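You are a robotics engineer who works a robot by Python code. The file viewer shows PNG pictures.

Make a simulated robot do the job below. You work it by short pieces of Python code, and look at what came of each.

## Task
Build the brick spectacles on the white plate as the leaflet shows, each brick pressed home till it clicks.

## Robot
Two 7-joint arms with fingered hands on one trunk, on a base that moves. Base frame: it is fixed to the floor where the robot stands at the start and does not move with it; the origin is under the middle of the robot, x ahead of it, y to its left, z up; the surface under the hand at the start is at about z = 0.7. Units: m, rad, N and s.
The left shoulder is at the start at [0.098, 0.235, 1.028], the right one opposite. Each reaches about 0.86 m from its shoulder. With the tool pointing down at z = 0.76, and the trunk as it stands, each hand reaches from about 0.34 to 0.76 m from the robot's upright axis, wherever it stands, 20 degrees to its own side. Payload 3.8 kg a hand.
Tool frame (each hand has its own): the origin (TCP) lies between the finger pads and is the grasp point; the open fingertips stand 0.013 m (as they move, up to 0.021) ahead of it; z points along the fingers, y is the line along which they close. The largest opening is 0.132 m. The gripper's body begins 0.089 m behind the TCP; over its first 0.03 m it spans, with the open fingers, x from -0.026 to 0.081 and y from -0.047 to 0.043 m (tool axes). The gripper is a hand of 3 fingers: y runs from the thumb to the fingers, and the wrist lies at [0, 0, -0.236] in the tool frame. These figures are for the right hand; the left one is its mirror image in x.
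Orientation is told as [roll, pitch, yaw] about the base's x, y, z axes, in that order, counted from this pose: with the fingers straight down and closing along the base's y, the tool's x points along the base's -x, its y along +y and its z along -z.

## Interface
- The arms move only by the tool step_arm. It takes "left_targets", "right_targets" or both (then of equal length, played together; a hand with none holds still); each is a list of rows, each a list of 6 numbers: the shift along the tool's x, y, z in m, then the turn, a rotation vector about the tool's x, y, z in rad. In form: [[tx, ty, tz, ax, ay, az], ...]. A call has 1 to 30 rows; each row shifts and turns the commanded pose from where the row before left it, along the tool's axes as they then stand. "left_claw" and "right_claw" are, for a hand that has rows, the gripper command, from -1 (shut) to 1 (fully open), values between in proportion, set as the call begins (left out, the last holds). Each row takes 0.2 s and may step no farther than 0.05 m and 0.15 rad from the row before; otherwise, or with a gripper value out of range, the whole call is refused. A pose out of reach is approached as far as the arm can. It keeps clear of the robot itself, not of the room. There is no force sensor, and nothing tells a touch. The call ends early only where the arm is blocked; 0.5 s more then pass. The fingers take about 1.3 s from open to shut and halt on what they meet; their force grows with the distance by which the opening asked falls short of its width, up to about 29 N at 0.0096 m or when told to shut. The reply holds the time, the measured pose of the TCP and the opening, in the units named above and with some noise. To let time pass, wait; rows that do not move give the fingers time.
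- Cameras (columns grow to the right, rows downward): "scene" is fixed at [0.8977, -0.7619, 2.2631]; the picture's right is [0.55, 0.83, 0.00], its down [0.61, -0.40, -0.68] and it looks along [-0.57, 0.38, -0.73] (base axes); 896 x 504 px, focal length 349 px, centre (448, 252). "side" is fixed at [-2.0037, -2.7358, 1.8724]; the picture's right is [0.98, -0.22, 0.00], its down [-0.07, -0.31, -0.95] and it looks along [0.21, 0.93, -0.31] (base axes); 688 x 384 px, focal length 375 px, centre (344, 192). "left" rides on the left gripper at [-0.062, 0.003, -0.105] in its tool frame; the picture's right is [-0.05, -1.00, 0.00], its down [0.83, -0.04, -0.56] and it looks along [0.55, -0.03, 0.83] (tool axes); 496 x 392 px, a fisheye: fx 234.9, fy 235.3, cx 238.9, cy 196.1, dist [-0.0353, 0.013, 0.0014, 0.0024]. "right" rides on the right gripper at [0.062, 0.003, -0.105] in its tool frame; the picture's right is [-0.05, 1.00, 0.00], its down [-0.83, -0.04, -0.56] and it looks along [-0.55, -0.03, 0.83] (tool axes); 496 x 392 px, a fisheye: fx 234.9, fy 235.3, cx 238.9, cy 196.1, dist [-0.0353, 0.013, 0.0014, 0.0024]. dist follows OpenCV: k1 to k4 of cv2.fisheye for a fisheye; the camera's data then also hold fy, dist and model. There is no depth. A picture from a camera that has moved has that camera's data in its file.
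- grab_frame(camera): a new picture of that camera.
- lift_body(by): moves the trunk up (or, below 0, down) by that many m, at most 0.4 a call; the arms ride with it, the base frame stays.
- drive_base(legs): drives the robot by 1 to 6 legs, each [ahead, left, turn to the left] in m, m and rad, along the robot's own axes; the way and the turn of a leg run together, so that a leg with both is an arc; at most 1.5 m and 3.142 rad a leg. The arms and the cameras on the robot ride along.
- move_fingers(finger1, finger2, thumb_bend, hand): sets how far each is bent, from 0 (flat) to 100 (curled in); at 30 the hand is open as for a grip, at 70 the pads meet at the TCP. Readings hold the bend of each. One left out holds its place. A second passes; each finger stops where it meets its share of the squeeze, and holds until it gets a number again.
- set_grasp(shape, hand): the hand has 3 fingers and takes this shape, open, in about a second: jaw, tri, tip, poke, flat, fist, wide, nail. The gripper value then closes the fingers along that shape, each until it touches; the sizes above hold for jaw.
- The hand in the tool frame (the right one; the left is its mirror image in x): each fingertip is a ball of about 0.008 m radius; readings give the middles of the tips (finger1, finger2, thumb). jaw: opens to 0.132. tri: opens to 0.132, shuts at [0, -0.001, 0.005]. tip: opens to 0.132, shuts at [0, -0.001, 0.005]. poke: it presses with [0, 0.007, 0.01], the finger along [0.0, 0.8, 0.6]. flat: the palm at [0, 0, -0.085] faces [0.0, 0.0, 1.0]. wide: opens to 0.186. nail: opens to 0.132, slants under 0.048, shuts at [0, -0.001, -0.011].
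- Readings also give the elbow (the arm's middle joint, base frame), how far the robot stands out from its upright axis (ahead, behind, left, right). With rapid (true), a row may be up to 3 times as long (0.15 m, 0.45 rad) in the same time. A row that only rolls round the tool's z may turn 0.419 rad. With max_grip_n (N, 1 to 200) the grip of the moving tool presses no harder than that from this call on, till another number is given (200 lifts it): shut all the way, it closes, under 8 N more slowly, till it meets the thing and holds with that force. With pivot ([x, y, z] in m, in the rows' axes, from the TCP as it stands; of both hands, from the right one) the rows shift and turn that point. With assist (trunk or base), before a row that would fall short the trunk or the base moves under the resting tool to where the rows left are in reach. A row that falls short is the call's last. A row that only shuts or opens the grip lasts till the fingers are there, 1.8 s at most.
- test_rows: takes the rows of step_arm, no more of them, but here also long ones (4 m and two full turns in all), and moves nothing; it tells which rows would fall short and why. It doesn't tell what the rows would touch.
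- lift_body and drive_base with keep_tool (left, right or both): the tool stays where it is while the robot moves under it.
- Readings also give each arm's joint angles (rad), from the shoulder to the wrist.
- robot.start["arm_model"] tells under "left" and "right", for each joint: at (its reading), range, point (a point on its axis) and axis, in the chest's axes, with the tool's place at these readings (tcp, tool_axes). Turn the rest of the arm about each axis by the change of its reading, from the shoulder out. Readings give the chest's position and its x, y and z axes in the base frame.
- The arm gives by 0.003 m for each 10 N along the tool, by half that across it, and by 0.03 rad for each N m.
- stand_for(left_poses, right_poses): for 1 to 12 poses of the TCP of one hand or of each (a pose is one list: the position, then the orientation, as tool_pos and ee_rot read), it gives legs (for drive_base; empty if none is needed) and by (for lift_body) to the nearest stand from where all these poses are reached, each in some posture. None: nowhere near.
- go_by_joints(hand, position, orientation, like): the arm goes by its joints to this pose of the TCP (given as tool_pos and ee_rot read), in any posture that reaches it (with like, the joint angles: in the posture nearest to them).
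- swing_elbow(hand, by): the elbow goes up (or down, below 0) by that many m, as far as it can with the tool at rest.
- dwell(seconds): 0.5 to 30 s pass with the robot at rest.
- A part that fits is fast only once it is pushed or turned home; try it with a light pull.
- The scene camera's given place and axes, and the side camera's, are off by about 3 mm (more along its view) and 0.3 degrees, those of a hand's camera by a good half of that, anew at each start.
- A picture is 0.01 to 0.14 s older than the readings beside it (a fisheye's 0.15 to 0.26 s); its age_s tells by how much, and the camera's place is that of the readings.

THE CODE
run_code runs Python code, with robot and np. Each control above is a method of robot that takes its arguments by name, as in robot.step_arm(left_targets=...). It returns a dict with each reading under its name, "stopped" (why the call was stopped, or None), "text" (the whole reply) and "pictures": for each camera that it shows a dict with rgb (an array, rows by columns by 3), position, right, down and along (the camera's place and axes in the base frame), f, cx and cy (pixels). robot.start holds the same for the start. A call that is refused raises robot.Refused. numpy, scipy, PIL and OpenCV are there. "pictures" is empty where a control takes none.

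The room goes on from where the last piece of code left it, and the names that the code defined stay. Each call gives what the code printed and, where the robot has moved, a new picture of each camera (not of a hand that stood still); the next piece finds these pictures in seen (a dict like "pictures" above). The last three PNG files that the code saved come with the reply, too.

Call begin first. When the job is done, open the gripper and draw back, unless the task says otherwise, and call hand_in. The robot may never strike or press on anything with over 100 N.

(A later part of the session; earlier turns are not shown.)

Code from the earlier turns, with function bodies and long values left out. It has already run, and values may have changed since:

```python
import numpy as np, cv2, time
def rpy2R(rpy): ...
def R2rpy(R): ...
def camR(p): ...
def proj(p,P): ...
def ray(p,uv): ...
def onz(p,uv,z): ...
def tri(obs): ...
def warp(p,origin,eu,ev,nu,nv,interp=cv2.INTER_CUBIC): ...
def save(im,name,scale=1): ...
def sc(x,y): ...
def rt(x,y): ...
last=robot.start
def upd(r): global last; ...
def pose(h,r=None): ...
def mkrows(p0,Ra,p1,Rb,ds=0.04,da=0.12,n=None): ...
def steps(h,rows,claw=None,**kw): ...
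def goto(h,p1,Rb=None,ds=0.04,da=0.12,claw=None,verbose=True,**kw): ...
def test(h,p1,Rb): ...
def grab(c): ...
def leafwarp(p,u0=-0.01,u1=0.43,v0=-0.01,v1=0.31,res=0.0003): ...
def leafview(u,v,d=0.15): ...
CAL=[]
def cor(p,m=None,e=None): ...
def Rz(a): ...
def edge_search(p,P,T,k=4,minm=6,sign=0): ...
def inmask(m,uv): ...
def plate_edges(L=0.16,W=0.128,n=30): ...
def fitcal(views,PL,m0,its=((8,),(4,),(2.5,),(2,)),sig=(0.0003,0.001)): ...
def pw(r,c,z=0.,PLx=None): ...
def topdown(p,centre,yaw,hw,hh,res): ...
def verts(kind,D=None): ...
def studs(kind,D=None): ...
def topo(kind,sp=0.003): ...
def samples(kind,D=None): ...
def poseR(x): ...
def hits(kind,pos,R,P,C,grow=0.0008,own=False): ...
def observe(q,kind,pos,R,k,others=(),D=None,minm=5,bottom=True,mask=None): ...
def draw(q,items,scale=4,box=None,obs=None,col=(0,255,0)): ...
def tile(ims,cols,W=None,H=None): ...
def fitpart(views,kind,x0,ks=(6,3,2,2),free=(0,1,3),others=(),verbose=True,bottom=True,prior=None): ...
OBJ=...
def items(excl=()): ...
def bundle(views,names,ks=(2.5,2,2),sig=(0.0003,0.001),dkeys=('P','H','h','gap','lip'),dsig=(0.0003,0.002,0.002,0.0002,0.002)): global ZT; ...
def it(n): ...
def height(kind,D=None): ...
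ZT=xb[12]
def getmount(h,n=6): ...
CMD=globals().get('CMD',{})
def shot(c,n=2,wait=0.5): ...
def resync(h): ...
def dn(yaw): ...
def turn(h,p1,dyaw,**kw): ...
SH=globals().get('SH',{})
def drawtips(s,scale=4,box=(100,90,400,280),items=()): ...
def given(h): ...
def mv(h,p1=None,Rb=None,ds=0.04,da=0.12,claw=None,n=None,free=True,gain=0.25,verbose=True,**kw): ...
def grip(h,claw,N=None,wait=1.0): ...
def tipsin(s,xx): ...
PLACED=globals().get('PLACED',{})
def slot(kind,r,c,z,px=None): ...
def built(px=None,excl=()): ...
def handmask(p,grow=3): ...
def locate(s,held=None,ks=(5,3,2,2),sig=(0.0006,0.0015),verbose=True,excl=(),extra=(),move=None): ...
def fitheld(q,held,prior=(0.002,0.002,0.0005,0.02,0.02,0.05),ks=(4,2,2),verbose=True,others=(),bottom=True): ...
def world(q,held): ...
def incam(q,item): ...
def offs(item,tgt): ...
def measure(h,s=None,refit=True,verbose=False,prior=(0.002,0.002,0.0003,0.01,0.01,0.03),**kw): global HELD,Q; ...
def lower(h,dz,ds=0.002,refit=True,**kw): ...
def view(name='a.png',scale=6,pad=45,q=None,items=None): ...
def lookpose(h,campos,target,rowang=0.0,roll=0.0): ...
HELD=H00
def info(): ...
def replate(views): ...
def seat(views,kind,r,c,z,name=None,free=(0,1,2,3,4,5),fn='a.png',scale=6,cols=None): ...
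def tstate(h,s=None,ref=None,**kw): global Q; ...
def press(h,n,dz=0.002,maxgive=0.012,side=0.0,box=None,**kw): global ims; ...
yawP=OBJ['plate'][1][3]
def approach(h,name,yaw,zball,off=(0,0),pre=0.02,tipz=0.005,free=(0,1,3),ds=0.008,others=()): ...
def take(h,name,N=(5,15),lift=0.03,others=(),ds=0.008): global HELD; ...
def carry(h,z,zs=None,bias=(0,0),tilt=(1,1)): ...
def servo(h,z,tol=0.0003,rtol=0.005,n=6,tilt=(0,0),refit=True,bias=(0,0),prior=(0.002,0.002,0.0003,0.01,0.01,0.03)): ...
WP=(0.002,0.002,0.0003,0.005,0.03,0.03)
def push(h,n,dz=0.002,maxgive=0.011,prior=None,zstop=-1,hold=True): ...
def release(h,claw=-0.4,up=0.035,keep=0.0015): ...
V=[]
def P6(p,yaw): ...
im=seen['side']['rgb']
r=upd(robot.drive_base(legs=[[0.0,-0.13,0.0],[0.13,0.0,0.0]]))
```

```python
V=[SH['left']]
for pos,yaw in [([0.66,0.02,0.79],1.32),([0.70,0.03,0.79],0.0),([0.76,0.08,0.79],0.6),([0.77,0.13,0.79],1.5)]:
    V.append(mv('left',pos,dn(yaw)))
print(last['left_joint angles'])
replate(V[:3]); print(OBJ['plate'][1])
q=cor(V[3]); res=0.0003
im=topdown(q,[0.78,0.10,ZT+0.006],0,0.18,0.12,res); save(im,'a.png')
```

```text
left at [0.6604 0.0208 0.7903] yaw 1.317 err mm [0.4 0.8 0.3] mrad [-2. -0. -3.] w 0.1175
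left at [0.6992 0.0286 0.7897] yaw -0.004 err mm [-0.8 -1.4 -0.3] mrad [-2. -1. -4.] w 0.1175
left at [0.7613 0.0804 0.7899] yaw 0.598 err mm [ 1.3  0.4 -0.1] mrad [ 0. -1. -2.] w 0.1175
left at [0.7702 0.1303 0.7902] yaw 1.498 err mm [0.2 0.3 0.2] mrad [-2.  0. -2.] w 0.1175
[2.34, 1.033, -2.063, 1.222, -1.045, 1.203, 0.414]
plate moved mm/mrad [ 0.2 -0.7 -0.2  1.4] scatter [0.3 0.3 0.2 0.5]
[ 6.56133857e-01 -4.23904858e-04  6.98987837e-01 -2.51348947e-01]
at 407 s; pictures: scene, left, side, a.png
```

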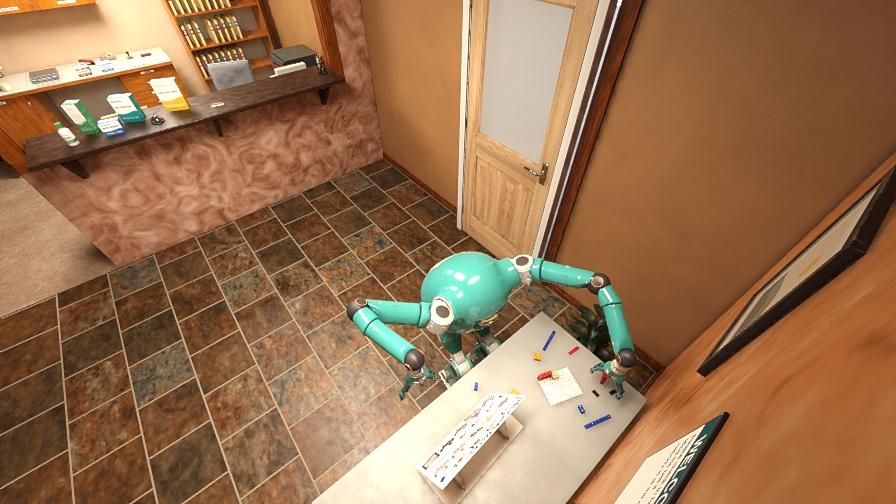

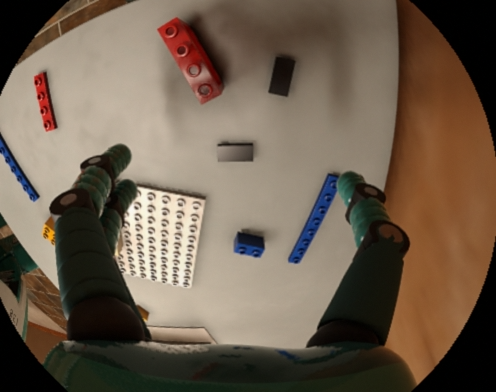

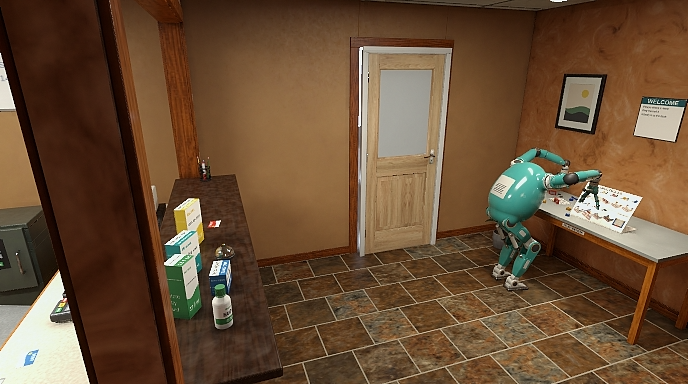

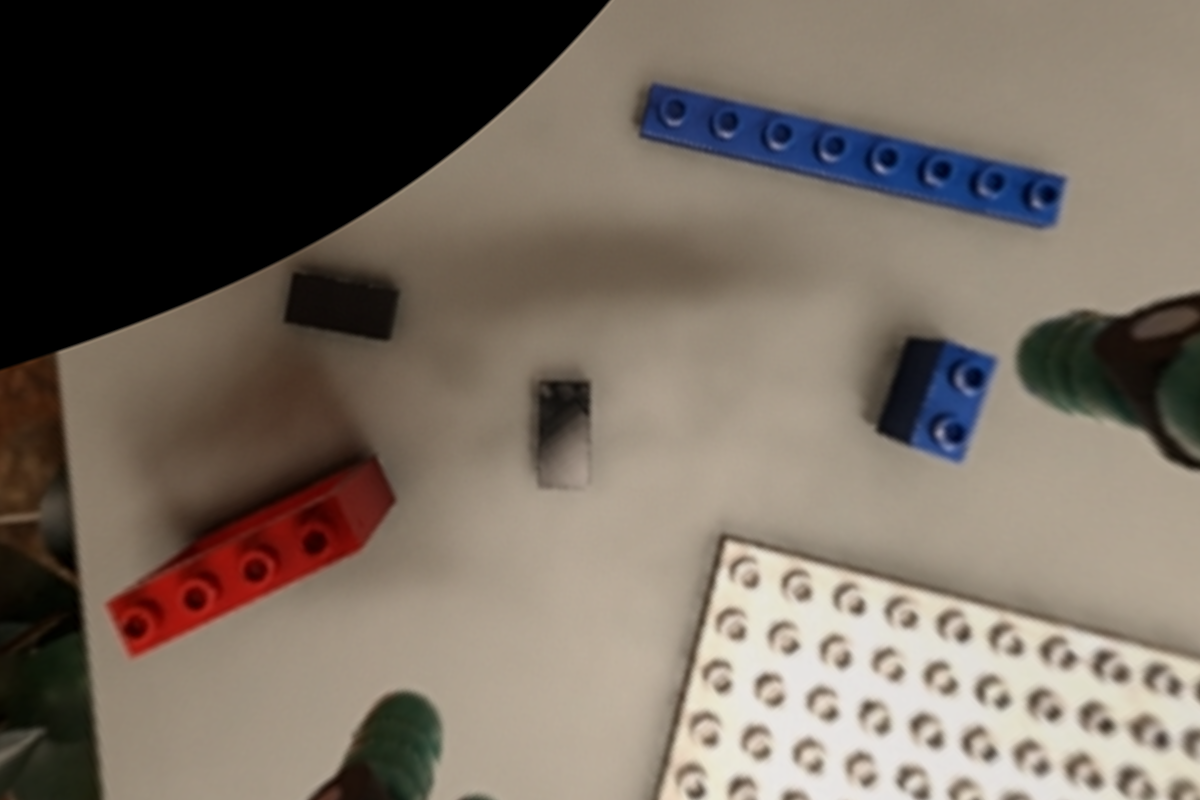

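```python
def td2w(u,v): return np.array([0.78-(v-400)*res,0.10-(u-600)*res,ZT])
OBJ['b8b']=['b8',np.r_[td2w(853,155),-np.pi/2-0.22]]
OBJ['b2b']=['b2',np.r_[td2w(922,392),-0.3]]
OBJ['k1']=['tile',np.r_[td2w(564,434),np.pi/2]]
OBJ['k2']=['tile',np.r_[td2w(342,305),-0.16]]
DARKMASK=False
for n in ['b8b','b2b','k1','k2','w2']:
    OBJ[n][1]=fitpart(V[1:],OBJ[n][0],OBJ[n][1])
DARKMASK=True
save(draw(cor(V[4]),[it(n) for n in ['b8b','b2b','k1','k2','w2']],4),'b.png')
grip('left',-0.4)
w=OBJ['w2'][1]
s=approach('left','w2',w[3]+np.pi/2,0.0384-0.0025)
```

```text
b8 [ 0.8536  0.0237  0.699  -1.7937] n [77, 0, 28, 35] med px 0.32
b2 [ 0.7813  0.0021  0.699  -0.3347] n [29, 11, 49, 53] med px 0.31
tile [0.7685 0.1102 0.699  1.5863] n [26, 31, 19, 38] med px 0.47
tile [ 0.8074  0.1779  0.699  -0.1863] n [0, 24, 15, 17] med px 0.59
win [0.7407 0.1936 0.699  0.4302] n [0, 56, 39, 31] med px 0.56
w 0.0386 [[-0.012, 0.0278, 0.0052], [0.0128, 0.0276, 0.0057], [0.0002, -0.0297, 0.0046]] [58.0, 58.0, 59.0]
left at [0.7399 0.194  0.7721] yaw 2.005 err mm [-0.   0.8  0.2] mrad [5. 2. 4.] w 0.0383
left at [0.7401 0.193  0.7608] yaw 2.003 err mm [ 0.1 -0.3  0.9] mrad [5. 2. 2.] w 0.0383
win [0.7415 0.1936 0.699  0.4419] n [68, 69] med px 0.28
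left at [0.7403 0.1927 0.7417] yaw 2.013 err mm [-0.4 -0.6  1.8] mrad [ 0. -3.  1.] w 0.0383
win [0.7419 0.1934 0.699  0.4431] n [70] med px 0.16
tips [[-29.5, 12.0, 37.4], [-29.3, -12.8, 36.9], [28.0, -0.2, 38.2]]
at 414 s; pictures: scene, left, side, b.png, a.png
```

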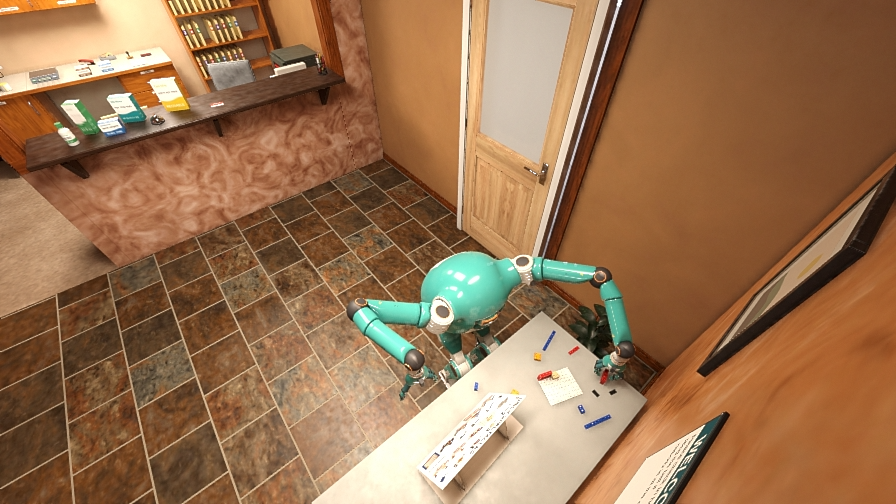

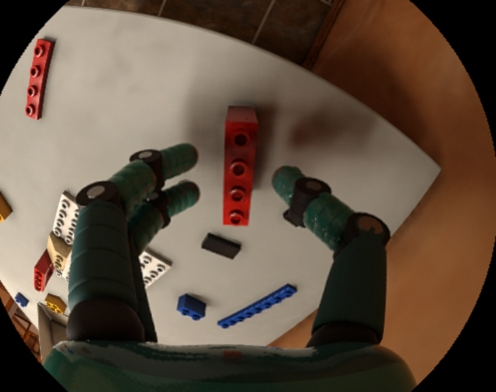

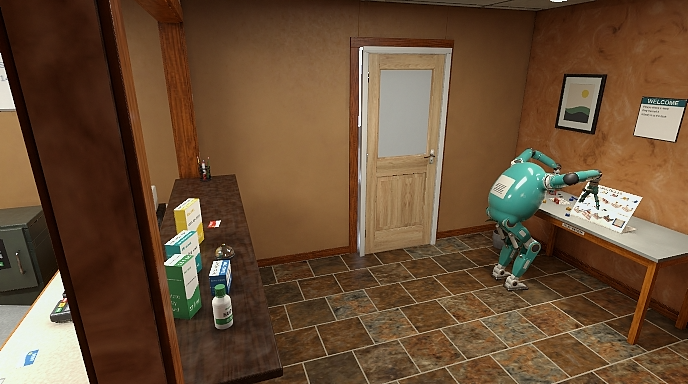

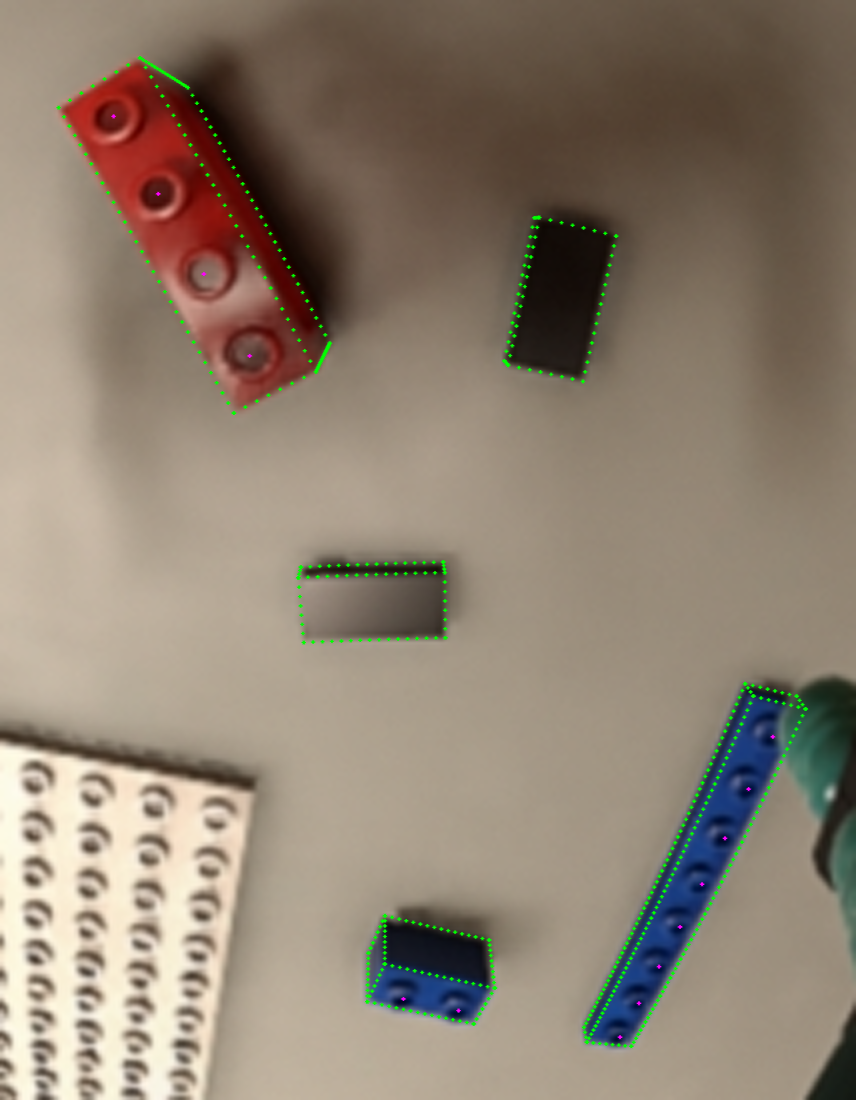

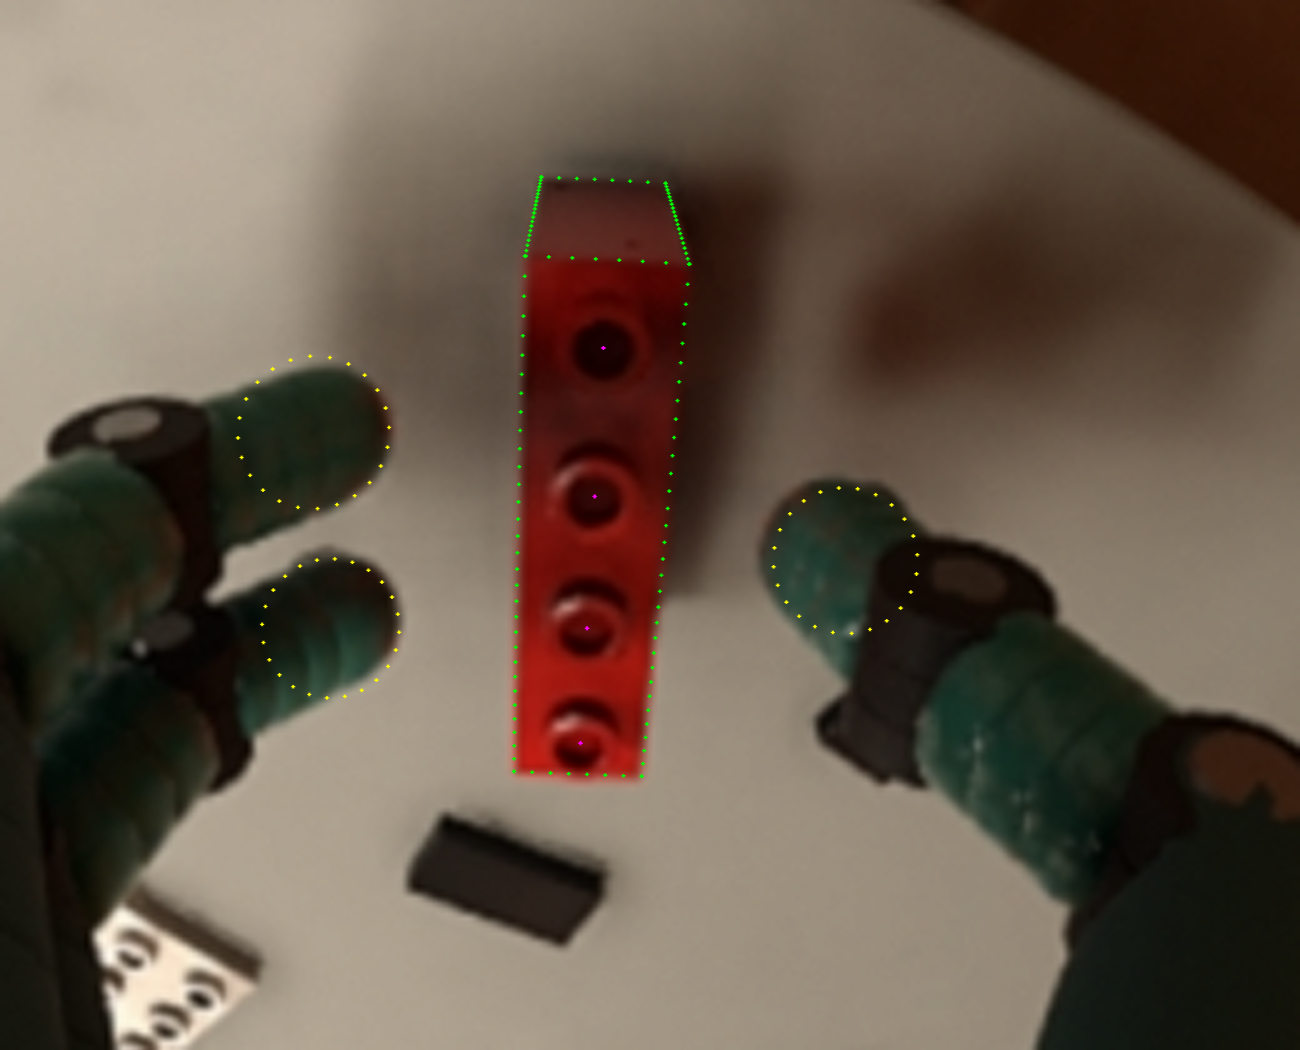

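```python
def recentre(h,name,dz=0.0,ytool=0.0,xtool=None,others=()):
    kind,x=OBJ[name]
    for i in range(3):
        s=SH[h]; x=fitpart([s],kind,x,ks=(4,2,2),verbose=False,others=others); OBJ[name][1]=x
        pl=s['tR'].T@(x[:3]-s['tp']); print('part in tool',(pl*1000).round(1))
        ey=pl[1]-ytool; ex=0 if xtool is None else pl[0]-xtool
        if abs(ey)<0.0005 and abs(ex)<0.0008 and dz==0: break
        mv(h,CMD[h][0]+s['tR'][:,1]*ey+s['tR'][:,0]*ex+[0,0,dz],free=False,verbose=False); dz=0
recentre('left','w2',dz=-0.0007)
s=take('left','w2')
```

```text
part in tool [-0.1 -1.6 42.7]
part in tool [-0.   0.9 40.3]
part in tool [ 0.7 -0.1 39.9]
w 0.012 [[-0.0124, 0.0151, 0.0058], [0.0124, 0.0142, 0.0042], [0.0002, -0.0133, 0.0043]] [66.0, 66.0, 67.0]
win [0.7411 0.1925 0.699  0.4397] n [53] med px 0.24
tips [[-14.1, 13.3, 33.9], [-13.2, -11.5, 35.5], [14.3, 0.7, 35.5]]
w 0.0106 [[-0.0124, 0.0151, 0.0058], [0.0124, 0.0142, 0.0042], [-0.0003, -0.0119, 0.0037]] [66.0, 66.0, 68.0]
win [0.7407 0.1923 0.699  0.4451] n [52] med px 0.26
tips [[-13.6, 13.3, 33.9], [-12.8, -11.5, 35.5], [13.3, 1.1, 36.1]]
left at [0.7398 0.1929 0.7693] yaw 2.012 err mm [-1.5 -0.6 -0.4] mrad [-2. -2. -1.] w 0.0106
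 held change [  0.4   0.    0.2   2.9 -43.2   4.5] n 56 cost/n 0.049
in tool [ 0.5  0.1 39.7] tilt [-36. -20.]
at 422 s; pictures: scene, left, side, a.png
```

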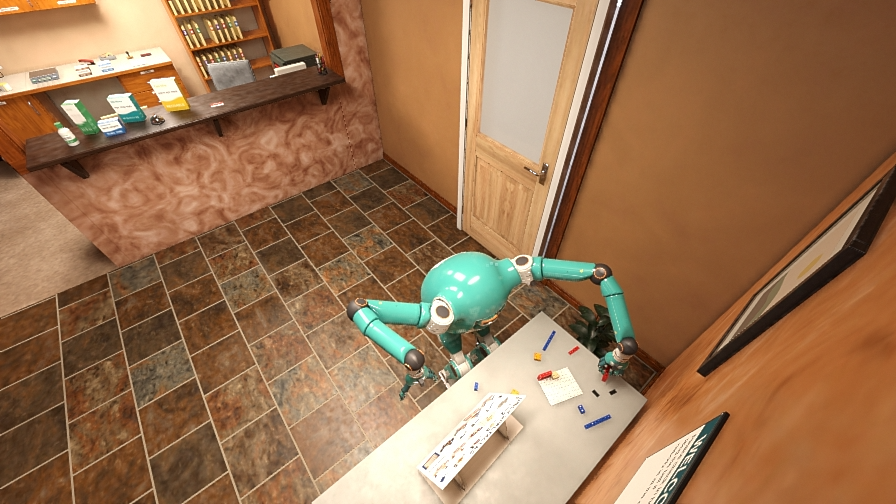

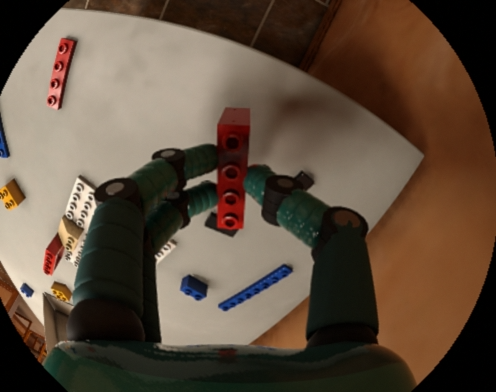

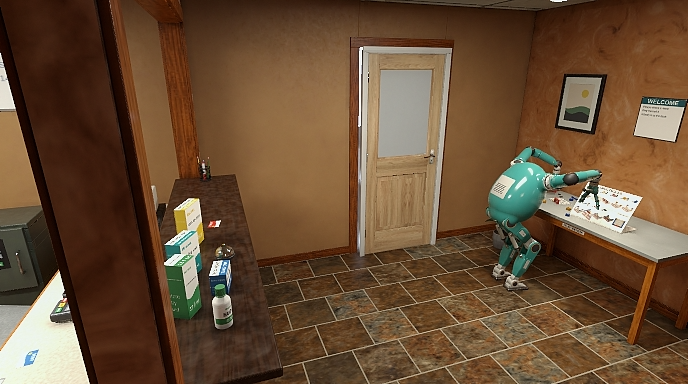

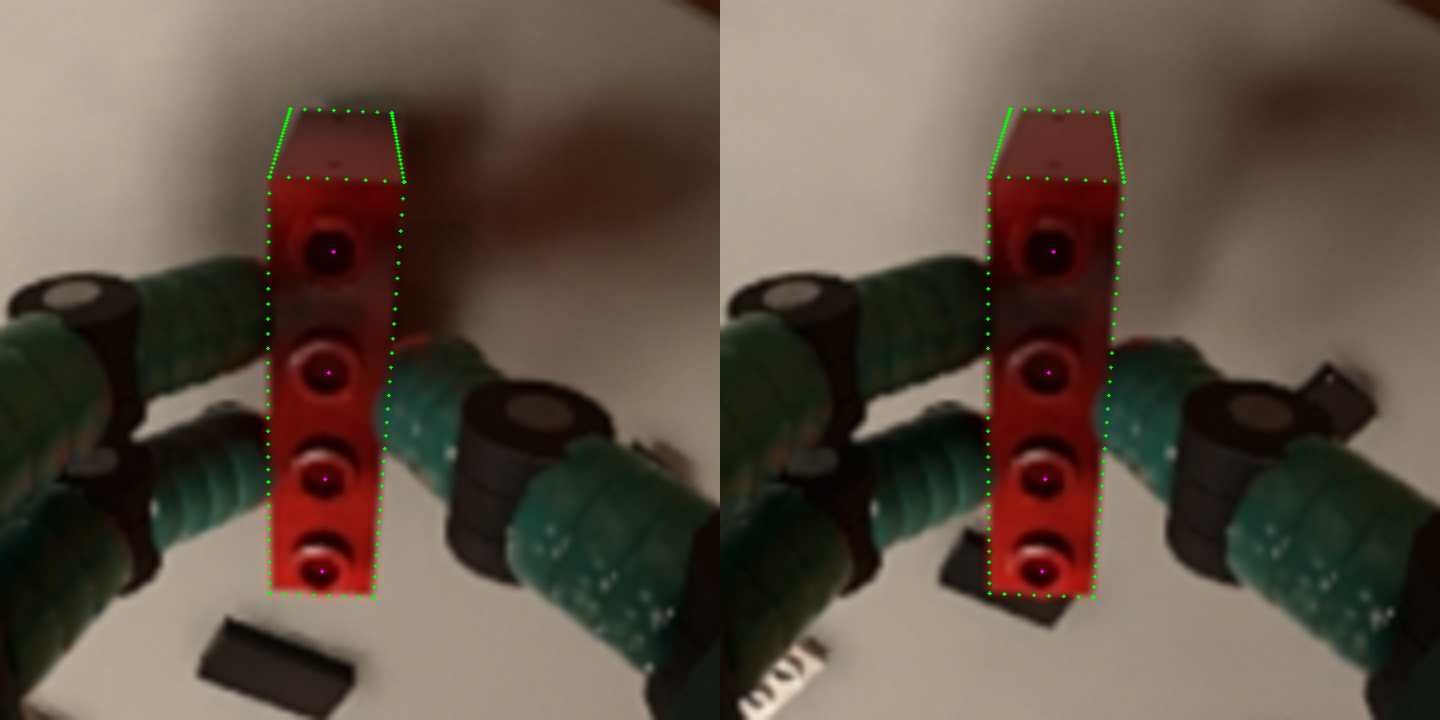

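```python
TG=slot('win',0,1.5,0)
p1,R1=carry('left',0.035,bias=(0,0.002),tilt=(0,1)); print(p1,R2rpy(R1))
mv('left',CMD['left'][0]+[0,0,0.025])
mv('left',p1+[0,0,0.012],R1); mv('left',p1,R1)
servo('left',0.024,n=2,tilt=(0,1),bias=(0,0.0015),prior=WP,tol=0.0006)
servo('left',0.008,n=3,tilt=(0,1),bias=(0,0.0010),prior=WP,tol=0.0005)
servo('left',0.006,n=4,tilt=(0,1),bias=(0,0.0002),prior=WP,tol=0.0004)
view()
```

```text
[0.61624718 0.06177983 0.7802329 ] [4.07257792e-02 3.80134675e-04 1.31006649e+00]
left at [0.7415 0.1936 0.7947] yaw 2.011 err mm [0.2 0.2 0.1] mrad [-1. -2. -2.] w 0.0106
left at [0.6144 0.062  0.7915] yaw 1.308 err mm [-1.8  0.2 -0.8] mrad [-0.  4. -3.] w 0.0105
left at [0.6146 0.0617 0.7783] yaw 1.309 err mm [-1.6 -0.1 -2. ] mrad [-4. -3. -1.] w 0.0106
  off mm [-0.85  0.65 33.05] mrad [-2. -5.  4.] | tool-cmd [-0.9 -0.6 -1.2] e [ 0.3 -0.3  0.4 -0.4 -0.4 -1.2] w 0.0106
  off mm [ 0.71  1.9  25.48] mrad [-5. -3.  7.] | tool-cmd [-0.1 -0.3  0.3] e [ 0.3  0.1 -0.7  0.7  0.5  2.4] w 0.0106
  off mm [ 0.78  1.03 23.43] mrad [-5. -4. -3.] | tool-cmd [ 0.4 -0.9 -0.5] e [ 1.2  0.  -0.1  0.1 -0.4  0.7] w 0.0106
  off mm [ 0.76  1.01 23.46] mrad [-6. -4. -3.] | tool-cmd [ 0.4 -0.9 -0.4] e [ 1.1  0.2 -0.1  0.1 -0.4  1. ] w 0.0106
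  off mm [-0.85  0.45  8.31] mrad [-7.  0. -2.] | tool-cmd [-0.4 -1.2 -0.1] e [ 0.7 -0.3 -0.8  0.6  0.1  2.2] w 0.0105
  off mm [0.61 0.96 8.11] mrad [-10.   4.  -9.] | tool-cmd [ 0.4 -1.2 -0. ] e [-1.  -0.3  0.6 -0.5  0.1 -0.7] w 0.0105
  off mm [0.63 0.88 8.12] mrad [-11.   4.  -1.] | tool-cmd [ 0.9 -1.4  0.1] e [-0.2 -0.6 -0.  -0.1  0.1  0.5] w 0.0105
  off mm [0.57 0.84 8.12] mrad [-12.   5.  -1.] | tool-cmd [ 0.9 -1.4  0.1] e [-0.2 -0.6  0.  -0.1  0.2  0.8] w 0.0105
  off mm [-0.83  0.06  5.88] mrad [-14.   3.  -1.] | tool-cmd [ 0.  -1.2  0. ] e [-0.6 -0.1 -0.3  0.3  0.3  0.4] w 0.0105
  off mm [0.64 0.76 5.77] mrad [-15.   5.  -1.] | tool-cmd [ 1.  -0.8 -0.1] e [ 1.  -0.8  1.  -0.9 -0.2  1.6] w 0.0105
  off mm [ 0.29 -0.27  6.65] mrad [-13.   1.  -3.] | tool-cmd [ 0.9 -1.5  0.6] e [-0.5 -0.7  0.2 -0.3  0.1 -1.9] w 0.0105
  off mm [-0.11 -0.05  6.65] mrad [-10.  24.  -5.] | tool-cmd [ 1.  -1.8  1.1] e [-0.5 -0.7  0.2 -0.2  0.2 -1.6] w 0.0105
at 437 s; pictures: scene, left, side, a.png
```

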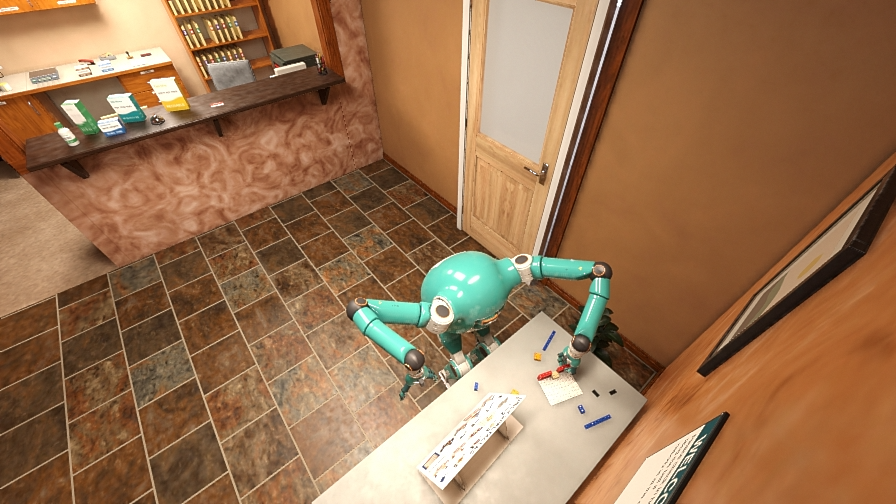

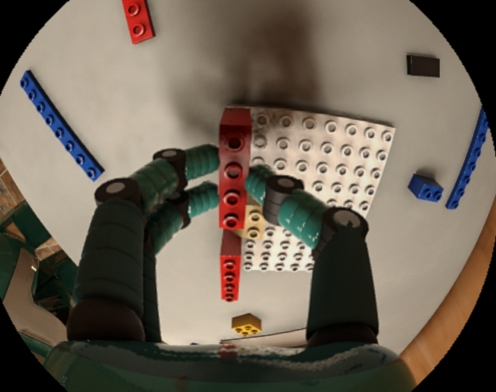

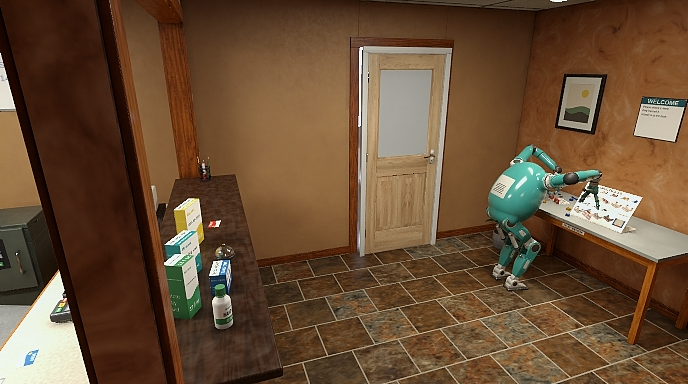

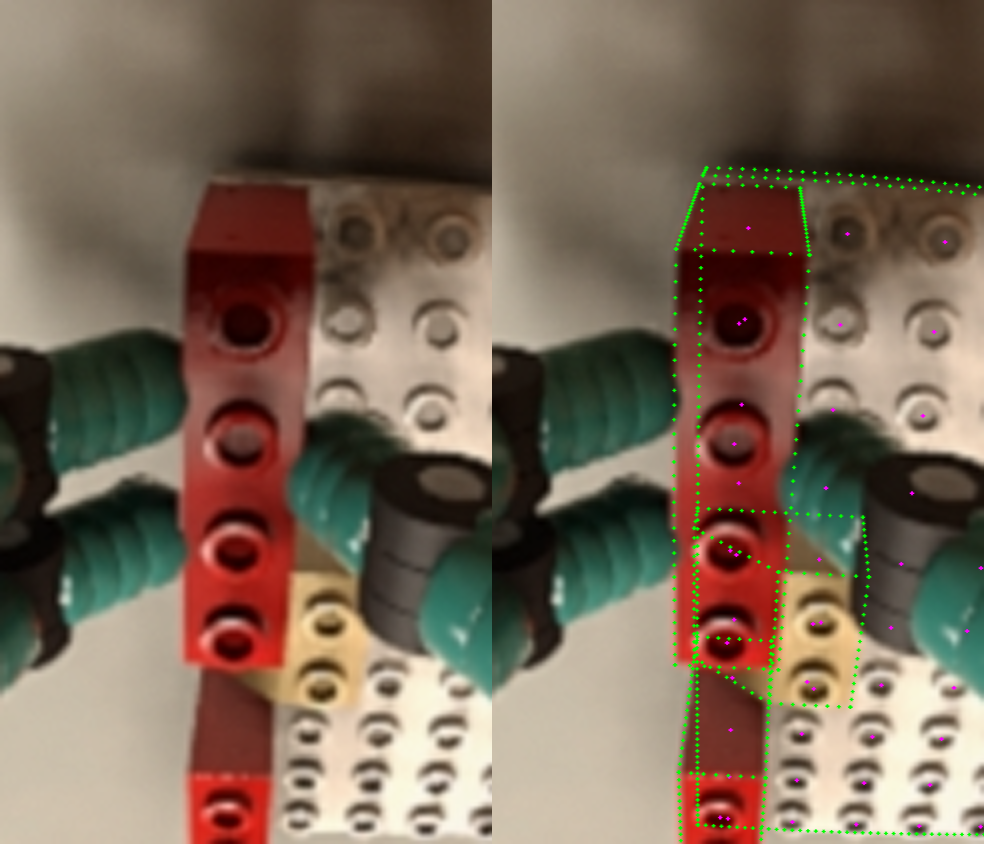

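```python
grip('left',-1,27,0.5)
measure('left',prior=WP); measure('left',prior=WP)
d,rv=push('left',6,dz=0.0015,maxgive=0.0035,prior=(0.002,0.002,0.0006,0.01,0.03,0.03))
print(last['left_fingertips'], (Q['tR'].T@(world(Q,HELD)[1]-Q['tp'])*1000).round(1))
view()
```

```text
w 0.0104 [[-0.0116, 0.0142, 0.0051], [0.0119, 0.0132, 0.0051], [0.0, -0.0121, 0.004]] [66.0, 67.0, 68.0]
  off mm [-0.13 -0.07  6.71] mrad [-9. 19. -7.] | tool-cmd [ 1.  -1.8  1.1] e [-0.5 -0.6  0.2 -0.2  0.1 -1.6] w 0.0104
  off mm [-0.1   0.    6.78] mrad [-8. 18. -7.] | tool-cmd [ 1.  -1.8  1.1] e [-0.5 -0.6  0.2 -0.2  0.2 -1.4] w 0.0104
  off mm [-0.15 -0.09  4.82] mrad [-8. 17. -5.] | tool-cmd [ 0.9 -1.9  0.5] e [ 0.4 -0.8  0.  -0.2  0.3  0.3] w 0.0104
  off mm [ 0.03 -0.37  3.62] mrad [-10.  15.  -4.] | tool-cmd [ 0.9 -2.2  0.6] e [ 0.3 -1.5  0.1 -0.2 -0.   1.6] w 0.0104
  off mm [-0.06 -0.48  2.89] mrad [-9. 21. -0.] | tool-cmd [ 1.  -2.3  1.3] e [ 1.  -0.9  0.   0.1 -0.2  2.1] w 0.0104
  off mm [-0.14 -0.62  2.44] mrad [-9. 15. -1.] | tool-cmd [ 0.7 -2.3  2.3] e [ 1.  -1.  -0.1  0.2 -0.3  2.5] w 0.0104
  off mm [-0.09 -0.65  2.13] mrad [-3. 27. -1.] | tool-cmd [ 1.1 -2.7  3.4] e [-0.1 -0.5 -0.  -0.1  0.4  0.2] w 0.0105
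  off mm [-0.12 -0.25  1.16] mrad [-11.  28.  -1.] | tool-cmd [ 1.3 -2.   3.8] e [-0.2 -1.2  0.1 -0.3  0.6  2.2] w 0.0105
[[-0.0116, 0.0142, 0.0051], [0.0119, 0.0132, 0.0051], [0.0, -0.0121, 0.004]] [ 1.2  0.8 39.5]
at 445 s; pictures: scene, left, side, a.png
```

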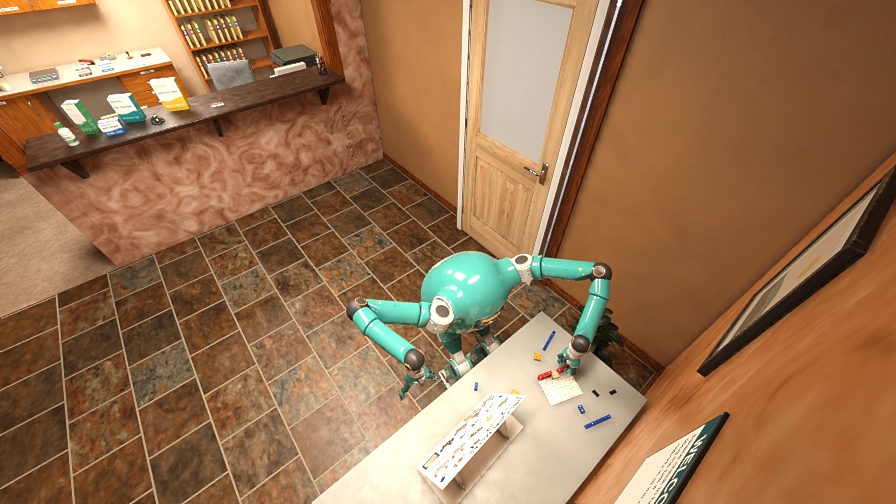

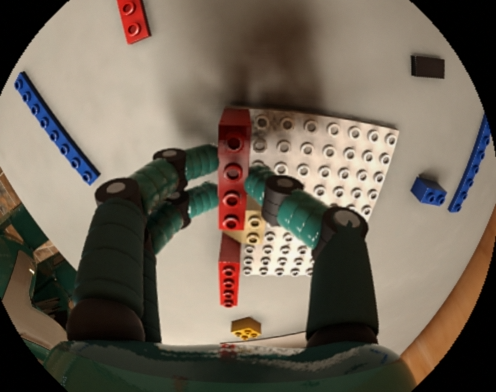

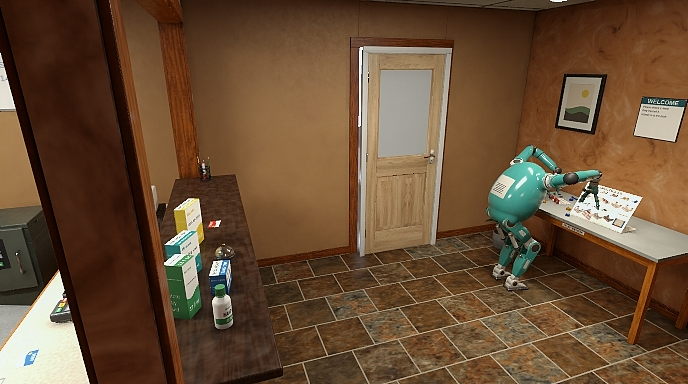

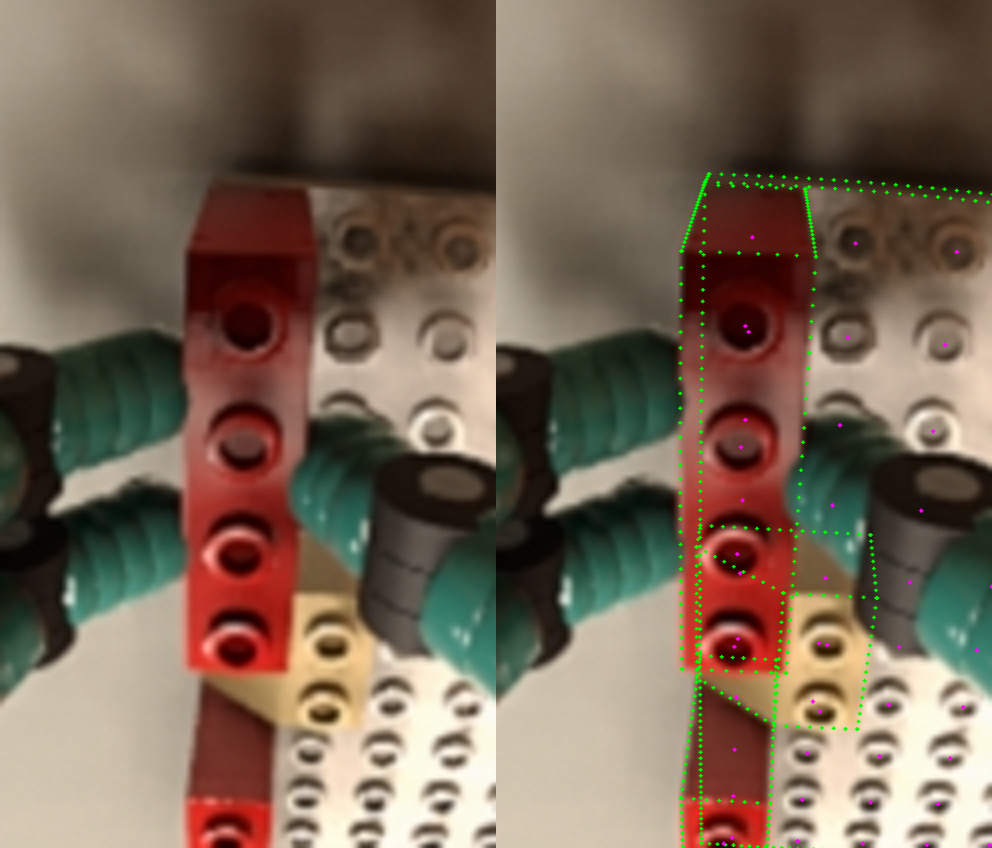

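```python
def push(h,n,dz=0.002,maxgive=0.011,prior=None,zstop=-1,base=None):
    g0=(Q['tp']-CMD[h][0]) if base is None else base
    for i in range(n):
        d,rv=lower(h,dz,ds=0.003,prior=prior); g=Q['tp']-CMD[h][0]
        if g[2]>maxgive or d[2]<zstop: break
        if np.hypot(*(g-g0)[:2])>0.0025 or np.hypot(*Q['e'][:2])>0.0035 or np.abs(rv[:2]).max()>0.1: print('sideways, stop'); break
    return d,rv
d,rv=push('left',5,dz=0.002,maxgive=0.008,prior=(0.002,0.002,0.0008,0.01,0.03,0.03))
print(last['left_fingertips'], (Q['tR'].T@(world(Q,HELD)[1]-Q['tp'])*1000).round(1))
if d[2]<0.0008:
    release('left')
    PLACED['w2']=('win',0,1.5,0); del OBJ['w2']
    grip('left',0.8)
    V=[]
    for pos,yaw in [([0.57,0.05,0.775],yawP+2.9),([0.61,0.04,0.78],yawP+1.3),([0.65,0.03,0.78],yawP+0.1),([0.62,0.02,0.78],yawP-1.1)]:
        V.append(mv('left',pos,dn(yaw)))
    print(last['left_joint angles'])
    replate(V); d,rv,qs=seat(V,'win',0,1.5,0,name='w2',scale=5,cols=2)
```

```text
off mm [-0.18 -0.51 -0.07] mrad [-11.  20.  -0.] | tool-cmd [ 0.9 -2.2  4.6] e [-0.5 -0.3 -0.8  0.7  0.9  2.6] w 0.0105
  off mm [-0.05 -0.58 -0.76] mrad [-6. 13. -1.] | tool-cmd [ 0.9 -2.3  5.6] e [-0.1  0.3  0.6 -0.3  0.7  2.6] w 0.0106
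  off mm [-0.03 -0.63 -0.94] mrad [-6.  3. -1.] | tool-cmd [ 0.6 -2.4  7.2] e [-0.1  0.3  0.6 -0.4  0.6  2.5] w 0.0111
  off mm [-0.09 -0.39 -0.66] mrad [-4.  7. -3.] | tool-cmd [ 1.3 -2.4  8.6] e [-0.3 -1.  -0.2  0.   0.2  2.8] w 0.012
[[-0.0117, 0.0153, 0.0048], [0.0116, 0.015, 0.0051], [0.0002, -0.0112, 0.0036]] [ 1.   0.9 38.1]
w 0.0399 [[-0.0116, 0.028, 0.0052], [0.0121, 0.0267, 0.0048], [0.0001, -0.0289, 0.0042]] [58.0, 58.0, 58.0]
left at [0.6163 0.0629 0.7757] yaw 1.308 err mm [ 1.2  0.5 -0.2] mrad [-3. -2. -3.] w 0.0399
w 0.1184 [[-0.0111, 0.0667, 0.006], [0.0122, 0.0669, 0.0057], [-0.0005, -0.0683, 0.0037]] [34.0, 34.0, 34.0]
left at [0.5714 0.0505 0.774 ] yaw 2.646 err mm [ 1.4  0.5 -1. ] mrad [-3.  2. -1.] w 0.1184
left at [0.61   0.0392 0.7803] yaw 1.046 err mm [ 0.  -0.8  0.3] mrad [-0.  1. -2.] w 0.1184
left at [0.6505 0.0305 0.7799] yaw -0.15 err mm [ 0.5  0.5 -0.1] mrad [-0. -2.  3.] w 0.1184
left at [0.6194 0.0197 0.7809] yaw -1.349 err mm [-0.6 -0.3  0.9] mrad [1. 0. 4.] w 0.1184
[2.286, 1.143, -1.794, 1.941, -1.389, 1.21, -1.714]
plate moved mm/mrad [-0.2  1.2  0.1  1.9] scatter [0.5 0.2 0.3 1.3]
w2 seat off mm [ 0.43  0.08 -0.25] mrad [ -4. -12.   1.]
at 469 s; pictures: scene, left, side, a.png
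```

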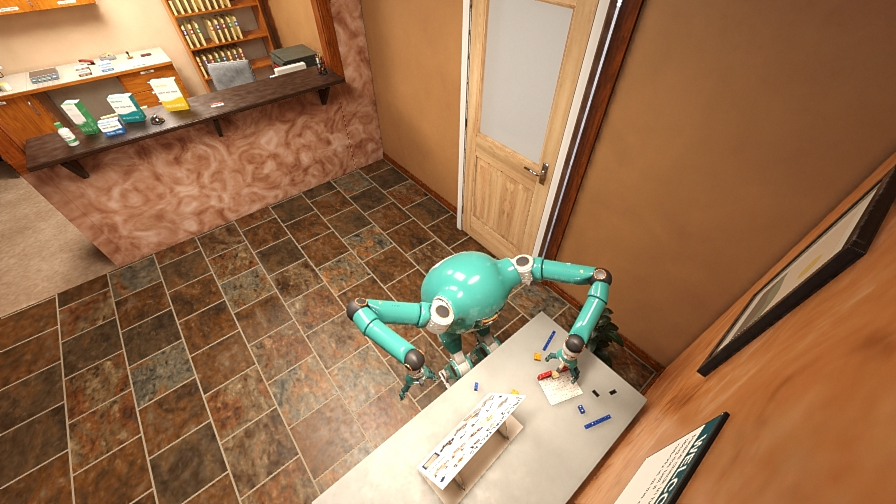

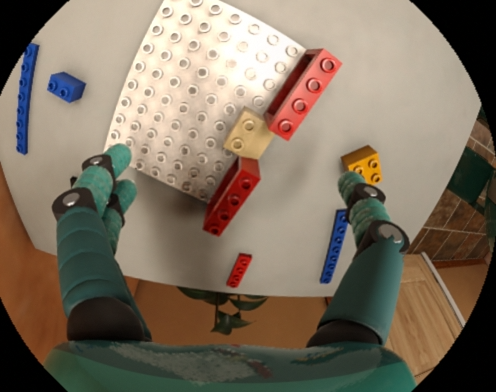

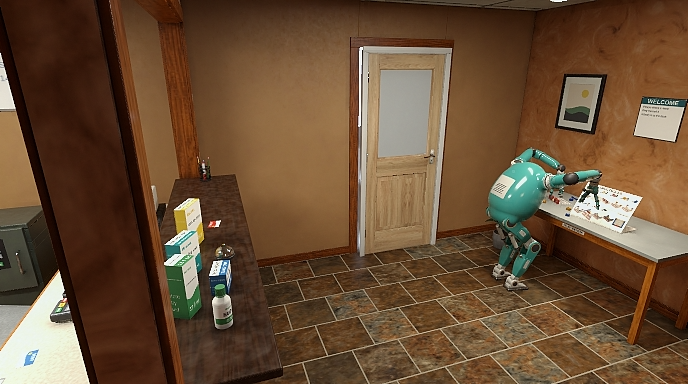

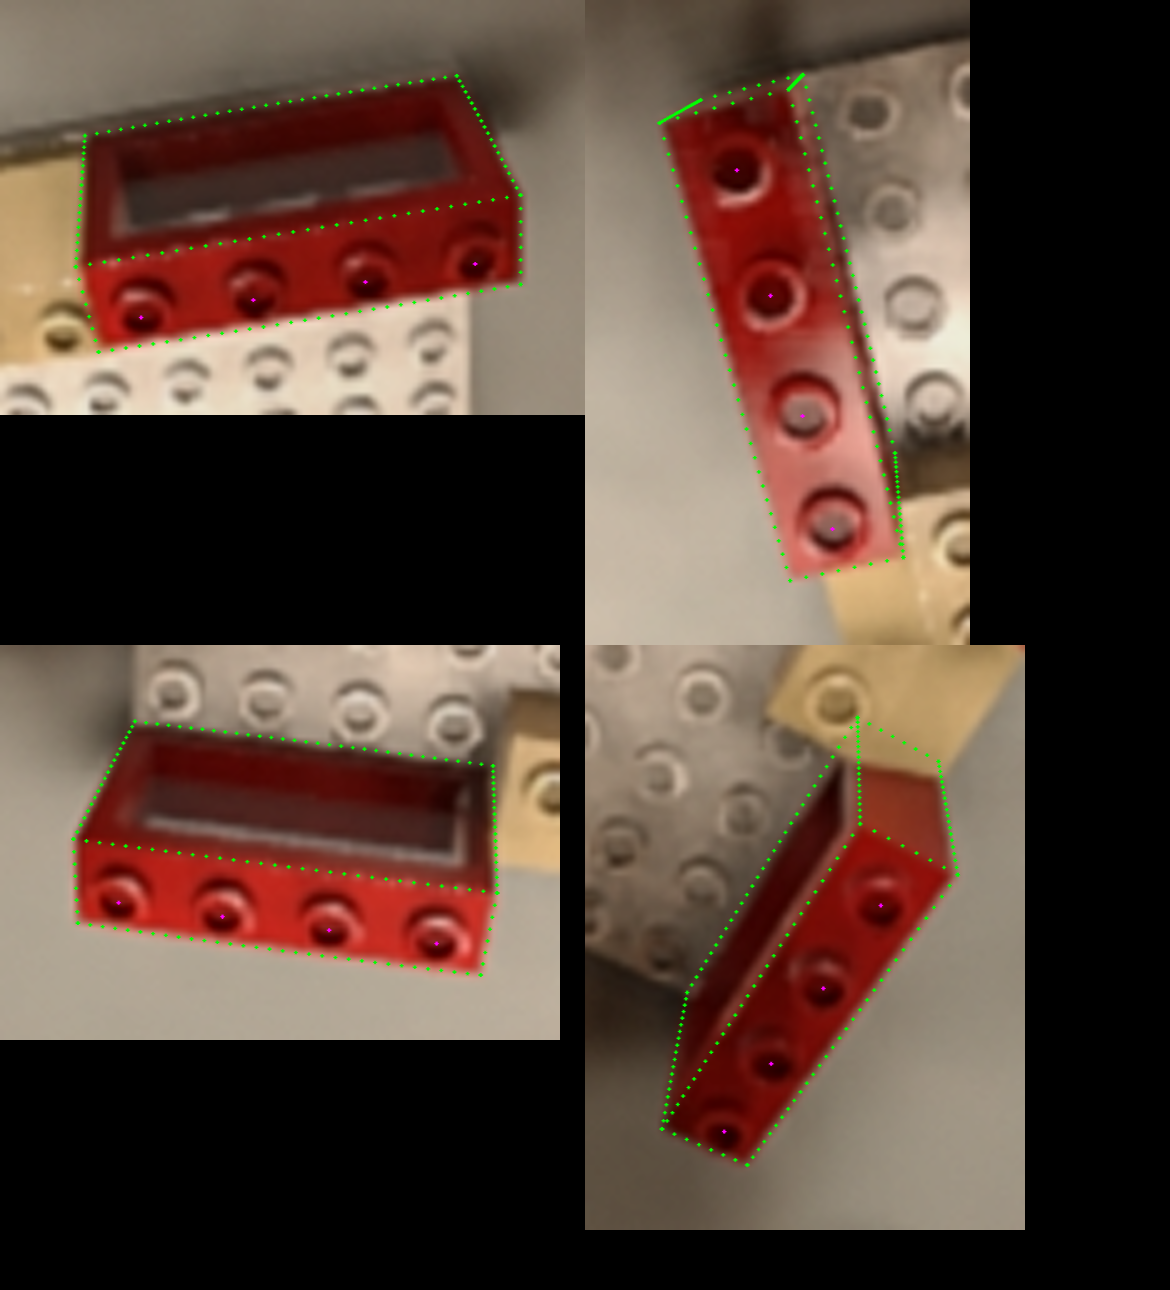

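```python
grip('left',-0.2)
x=OBJ['y1'][1]
mv('left',[x[0],x[1],0.78],dn(x[3]-np.pi/2))
s=approach('left','y1',x[3]-np.pi/2,0.0155)
recentre('left','y1',xtool=0.0,dz=-(SH['left']['tp'][2]-0.005-ZT-0.016) if abs(SH['left']['tp'][2]-0.005-ZT-0.016)>0.001 else 0)
s=take('left','y1')
print(last['left_joint angles'])
```

```text
w 0.0535 [[-0.0119, 0.0336, 0.0046], [0.0117, 0.0341, 0.0051], [0.0009, -0.0357, 0.0038]] [54.0, 54.0, 54.0]
left at [0.5015 0.0134 0.7816] yaw -0.814 err mm [0.9 0.6 1.6] mrad [-0.  2.  1.] w 0.0535
left at [0.5007 0.014  0.7491] yaw -0.815 err mm [-0.5  0.6 -2.4] mrad [ 1.  1. -1.] w 0.0535
left at [0.5019 0.0126 0.7395] yaw -0.814 err mm [ 0.7 -0.8  0. ] mrad [2. 0. 0.] w 0.0535
yel [0.5016 0.0128 0.699  0.7614] n [41, 32] med px 0.27
left at [0.5016 0.0134 0.72  ] yaw -0.815 err mm [-0.6  0.   0.5] mrad [ 1.  1. -6.] w 0.0535
yel [0.5003 0.0126 0.699  0.7578] n [58] med px 0.18
tips [[35.0, -12.2, 16.4], [35.6, 11.4, 15.9], [-34.3, 0.7, 17.2]]
part in tool [ 0.2 -1.4 21. ]
part in tool [-0.1 -0.4 20.5]
w 0.0289 [[-0.0118, 0.0221, 0.0056], [0.0117, 0.0232, 0.0049], [0.0, -0.0229, 0.0041]] [62.0, 61.0, 61.0]
yel [0.5    0.012  0.699  0.7263] n [38] med px 0.15
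tips [[22.8, -11.2, 14.9], [23.2, 12.3, 15.6], [-22.6, -0.7, 16.4]]
w 0.0276 [[-0.0122, 0.0215, 0.0054], [0.0122, 0.0218, 0.0044], [-0.0006, -0.0219, 0.0039]] [62.0, 62.0, 62.0]
yel [0.5    0.0121 0.699  0.7296] n [35] med px 0.16
tips [[22.1, -11.8, 15.1], [21.8, 12.6, 16.1], [-21.6, -1.3, 16.6]]
left at [0.5008 0.0119 0.75  ] yaw -0.807 err mm [-0.  -0.7  0.4] mrad [-1. -1.  2.] w 0.0276
 held change [-0.1 -0.   0.2 16.1  2.5 -0.2] n 41 cost/n 0.036
in tool [ 0.5 -0.3 20.6] tilt [10. -8.]
[2.272, 1.175, -1.868, 2.361, -1.614, 1.119, -0.75]
at 486 s; pictures: scene, left, side, a.png
```

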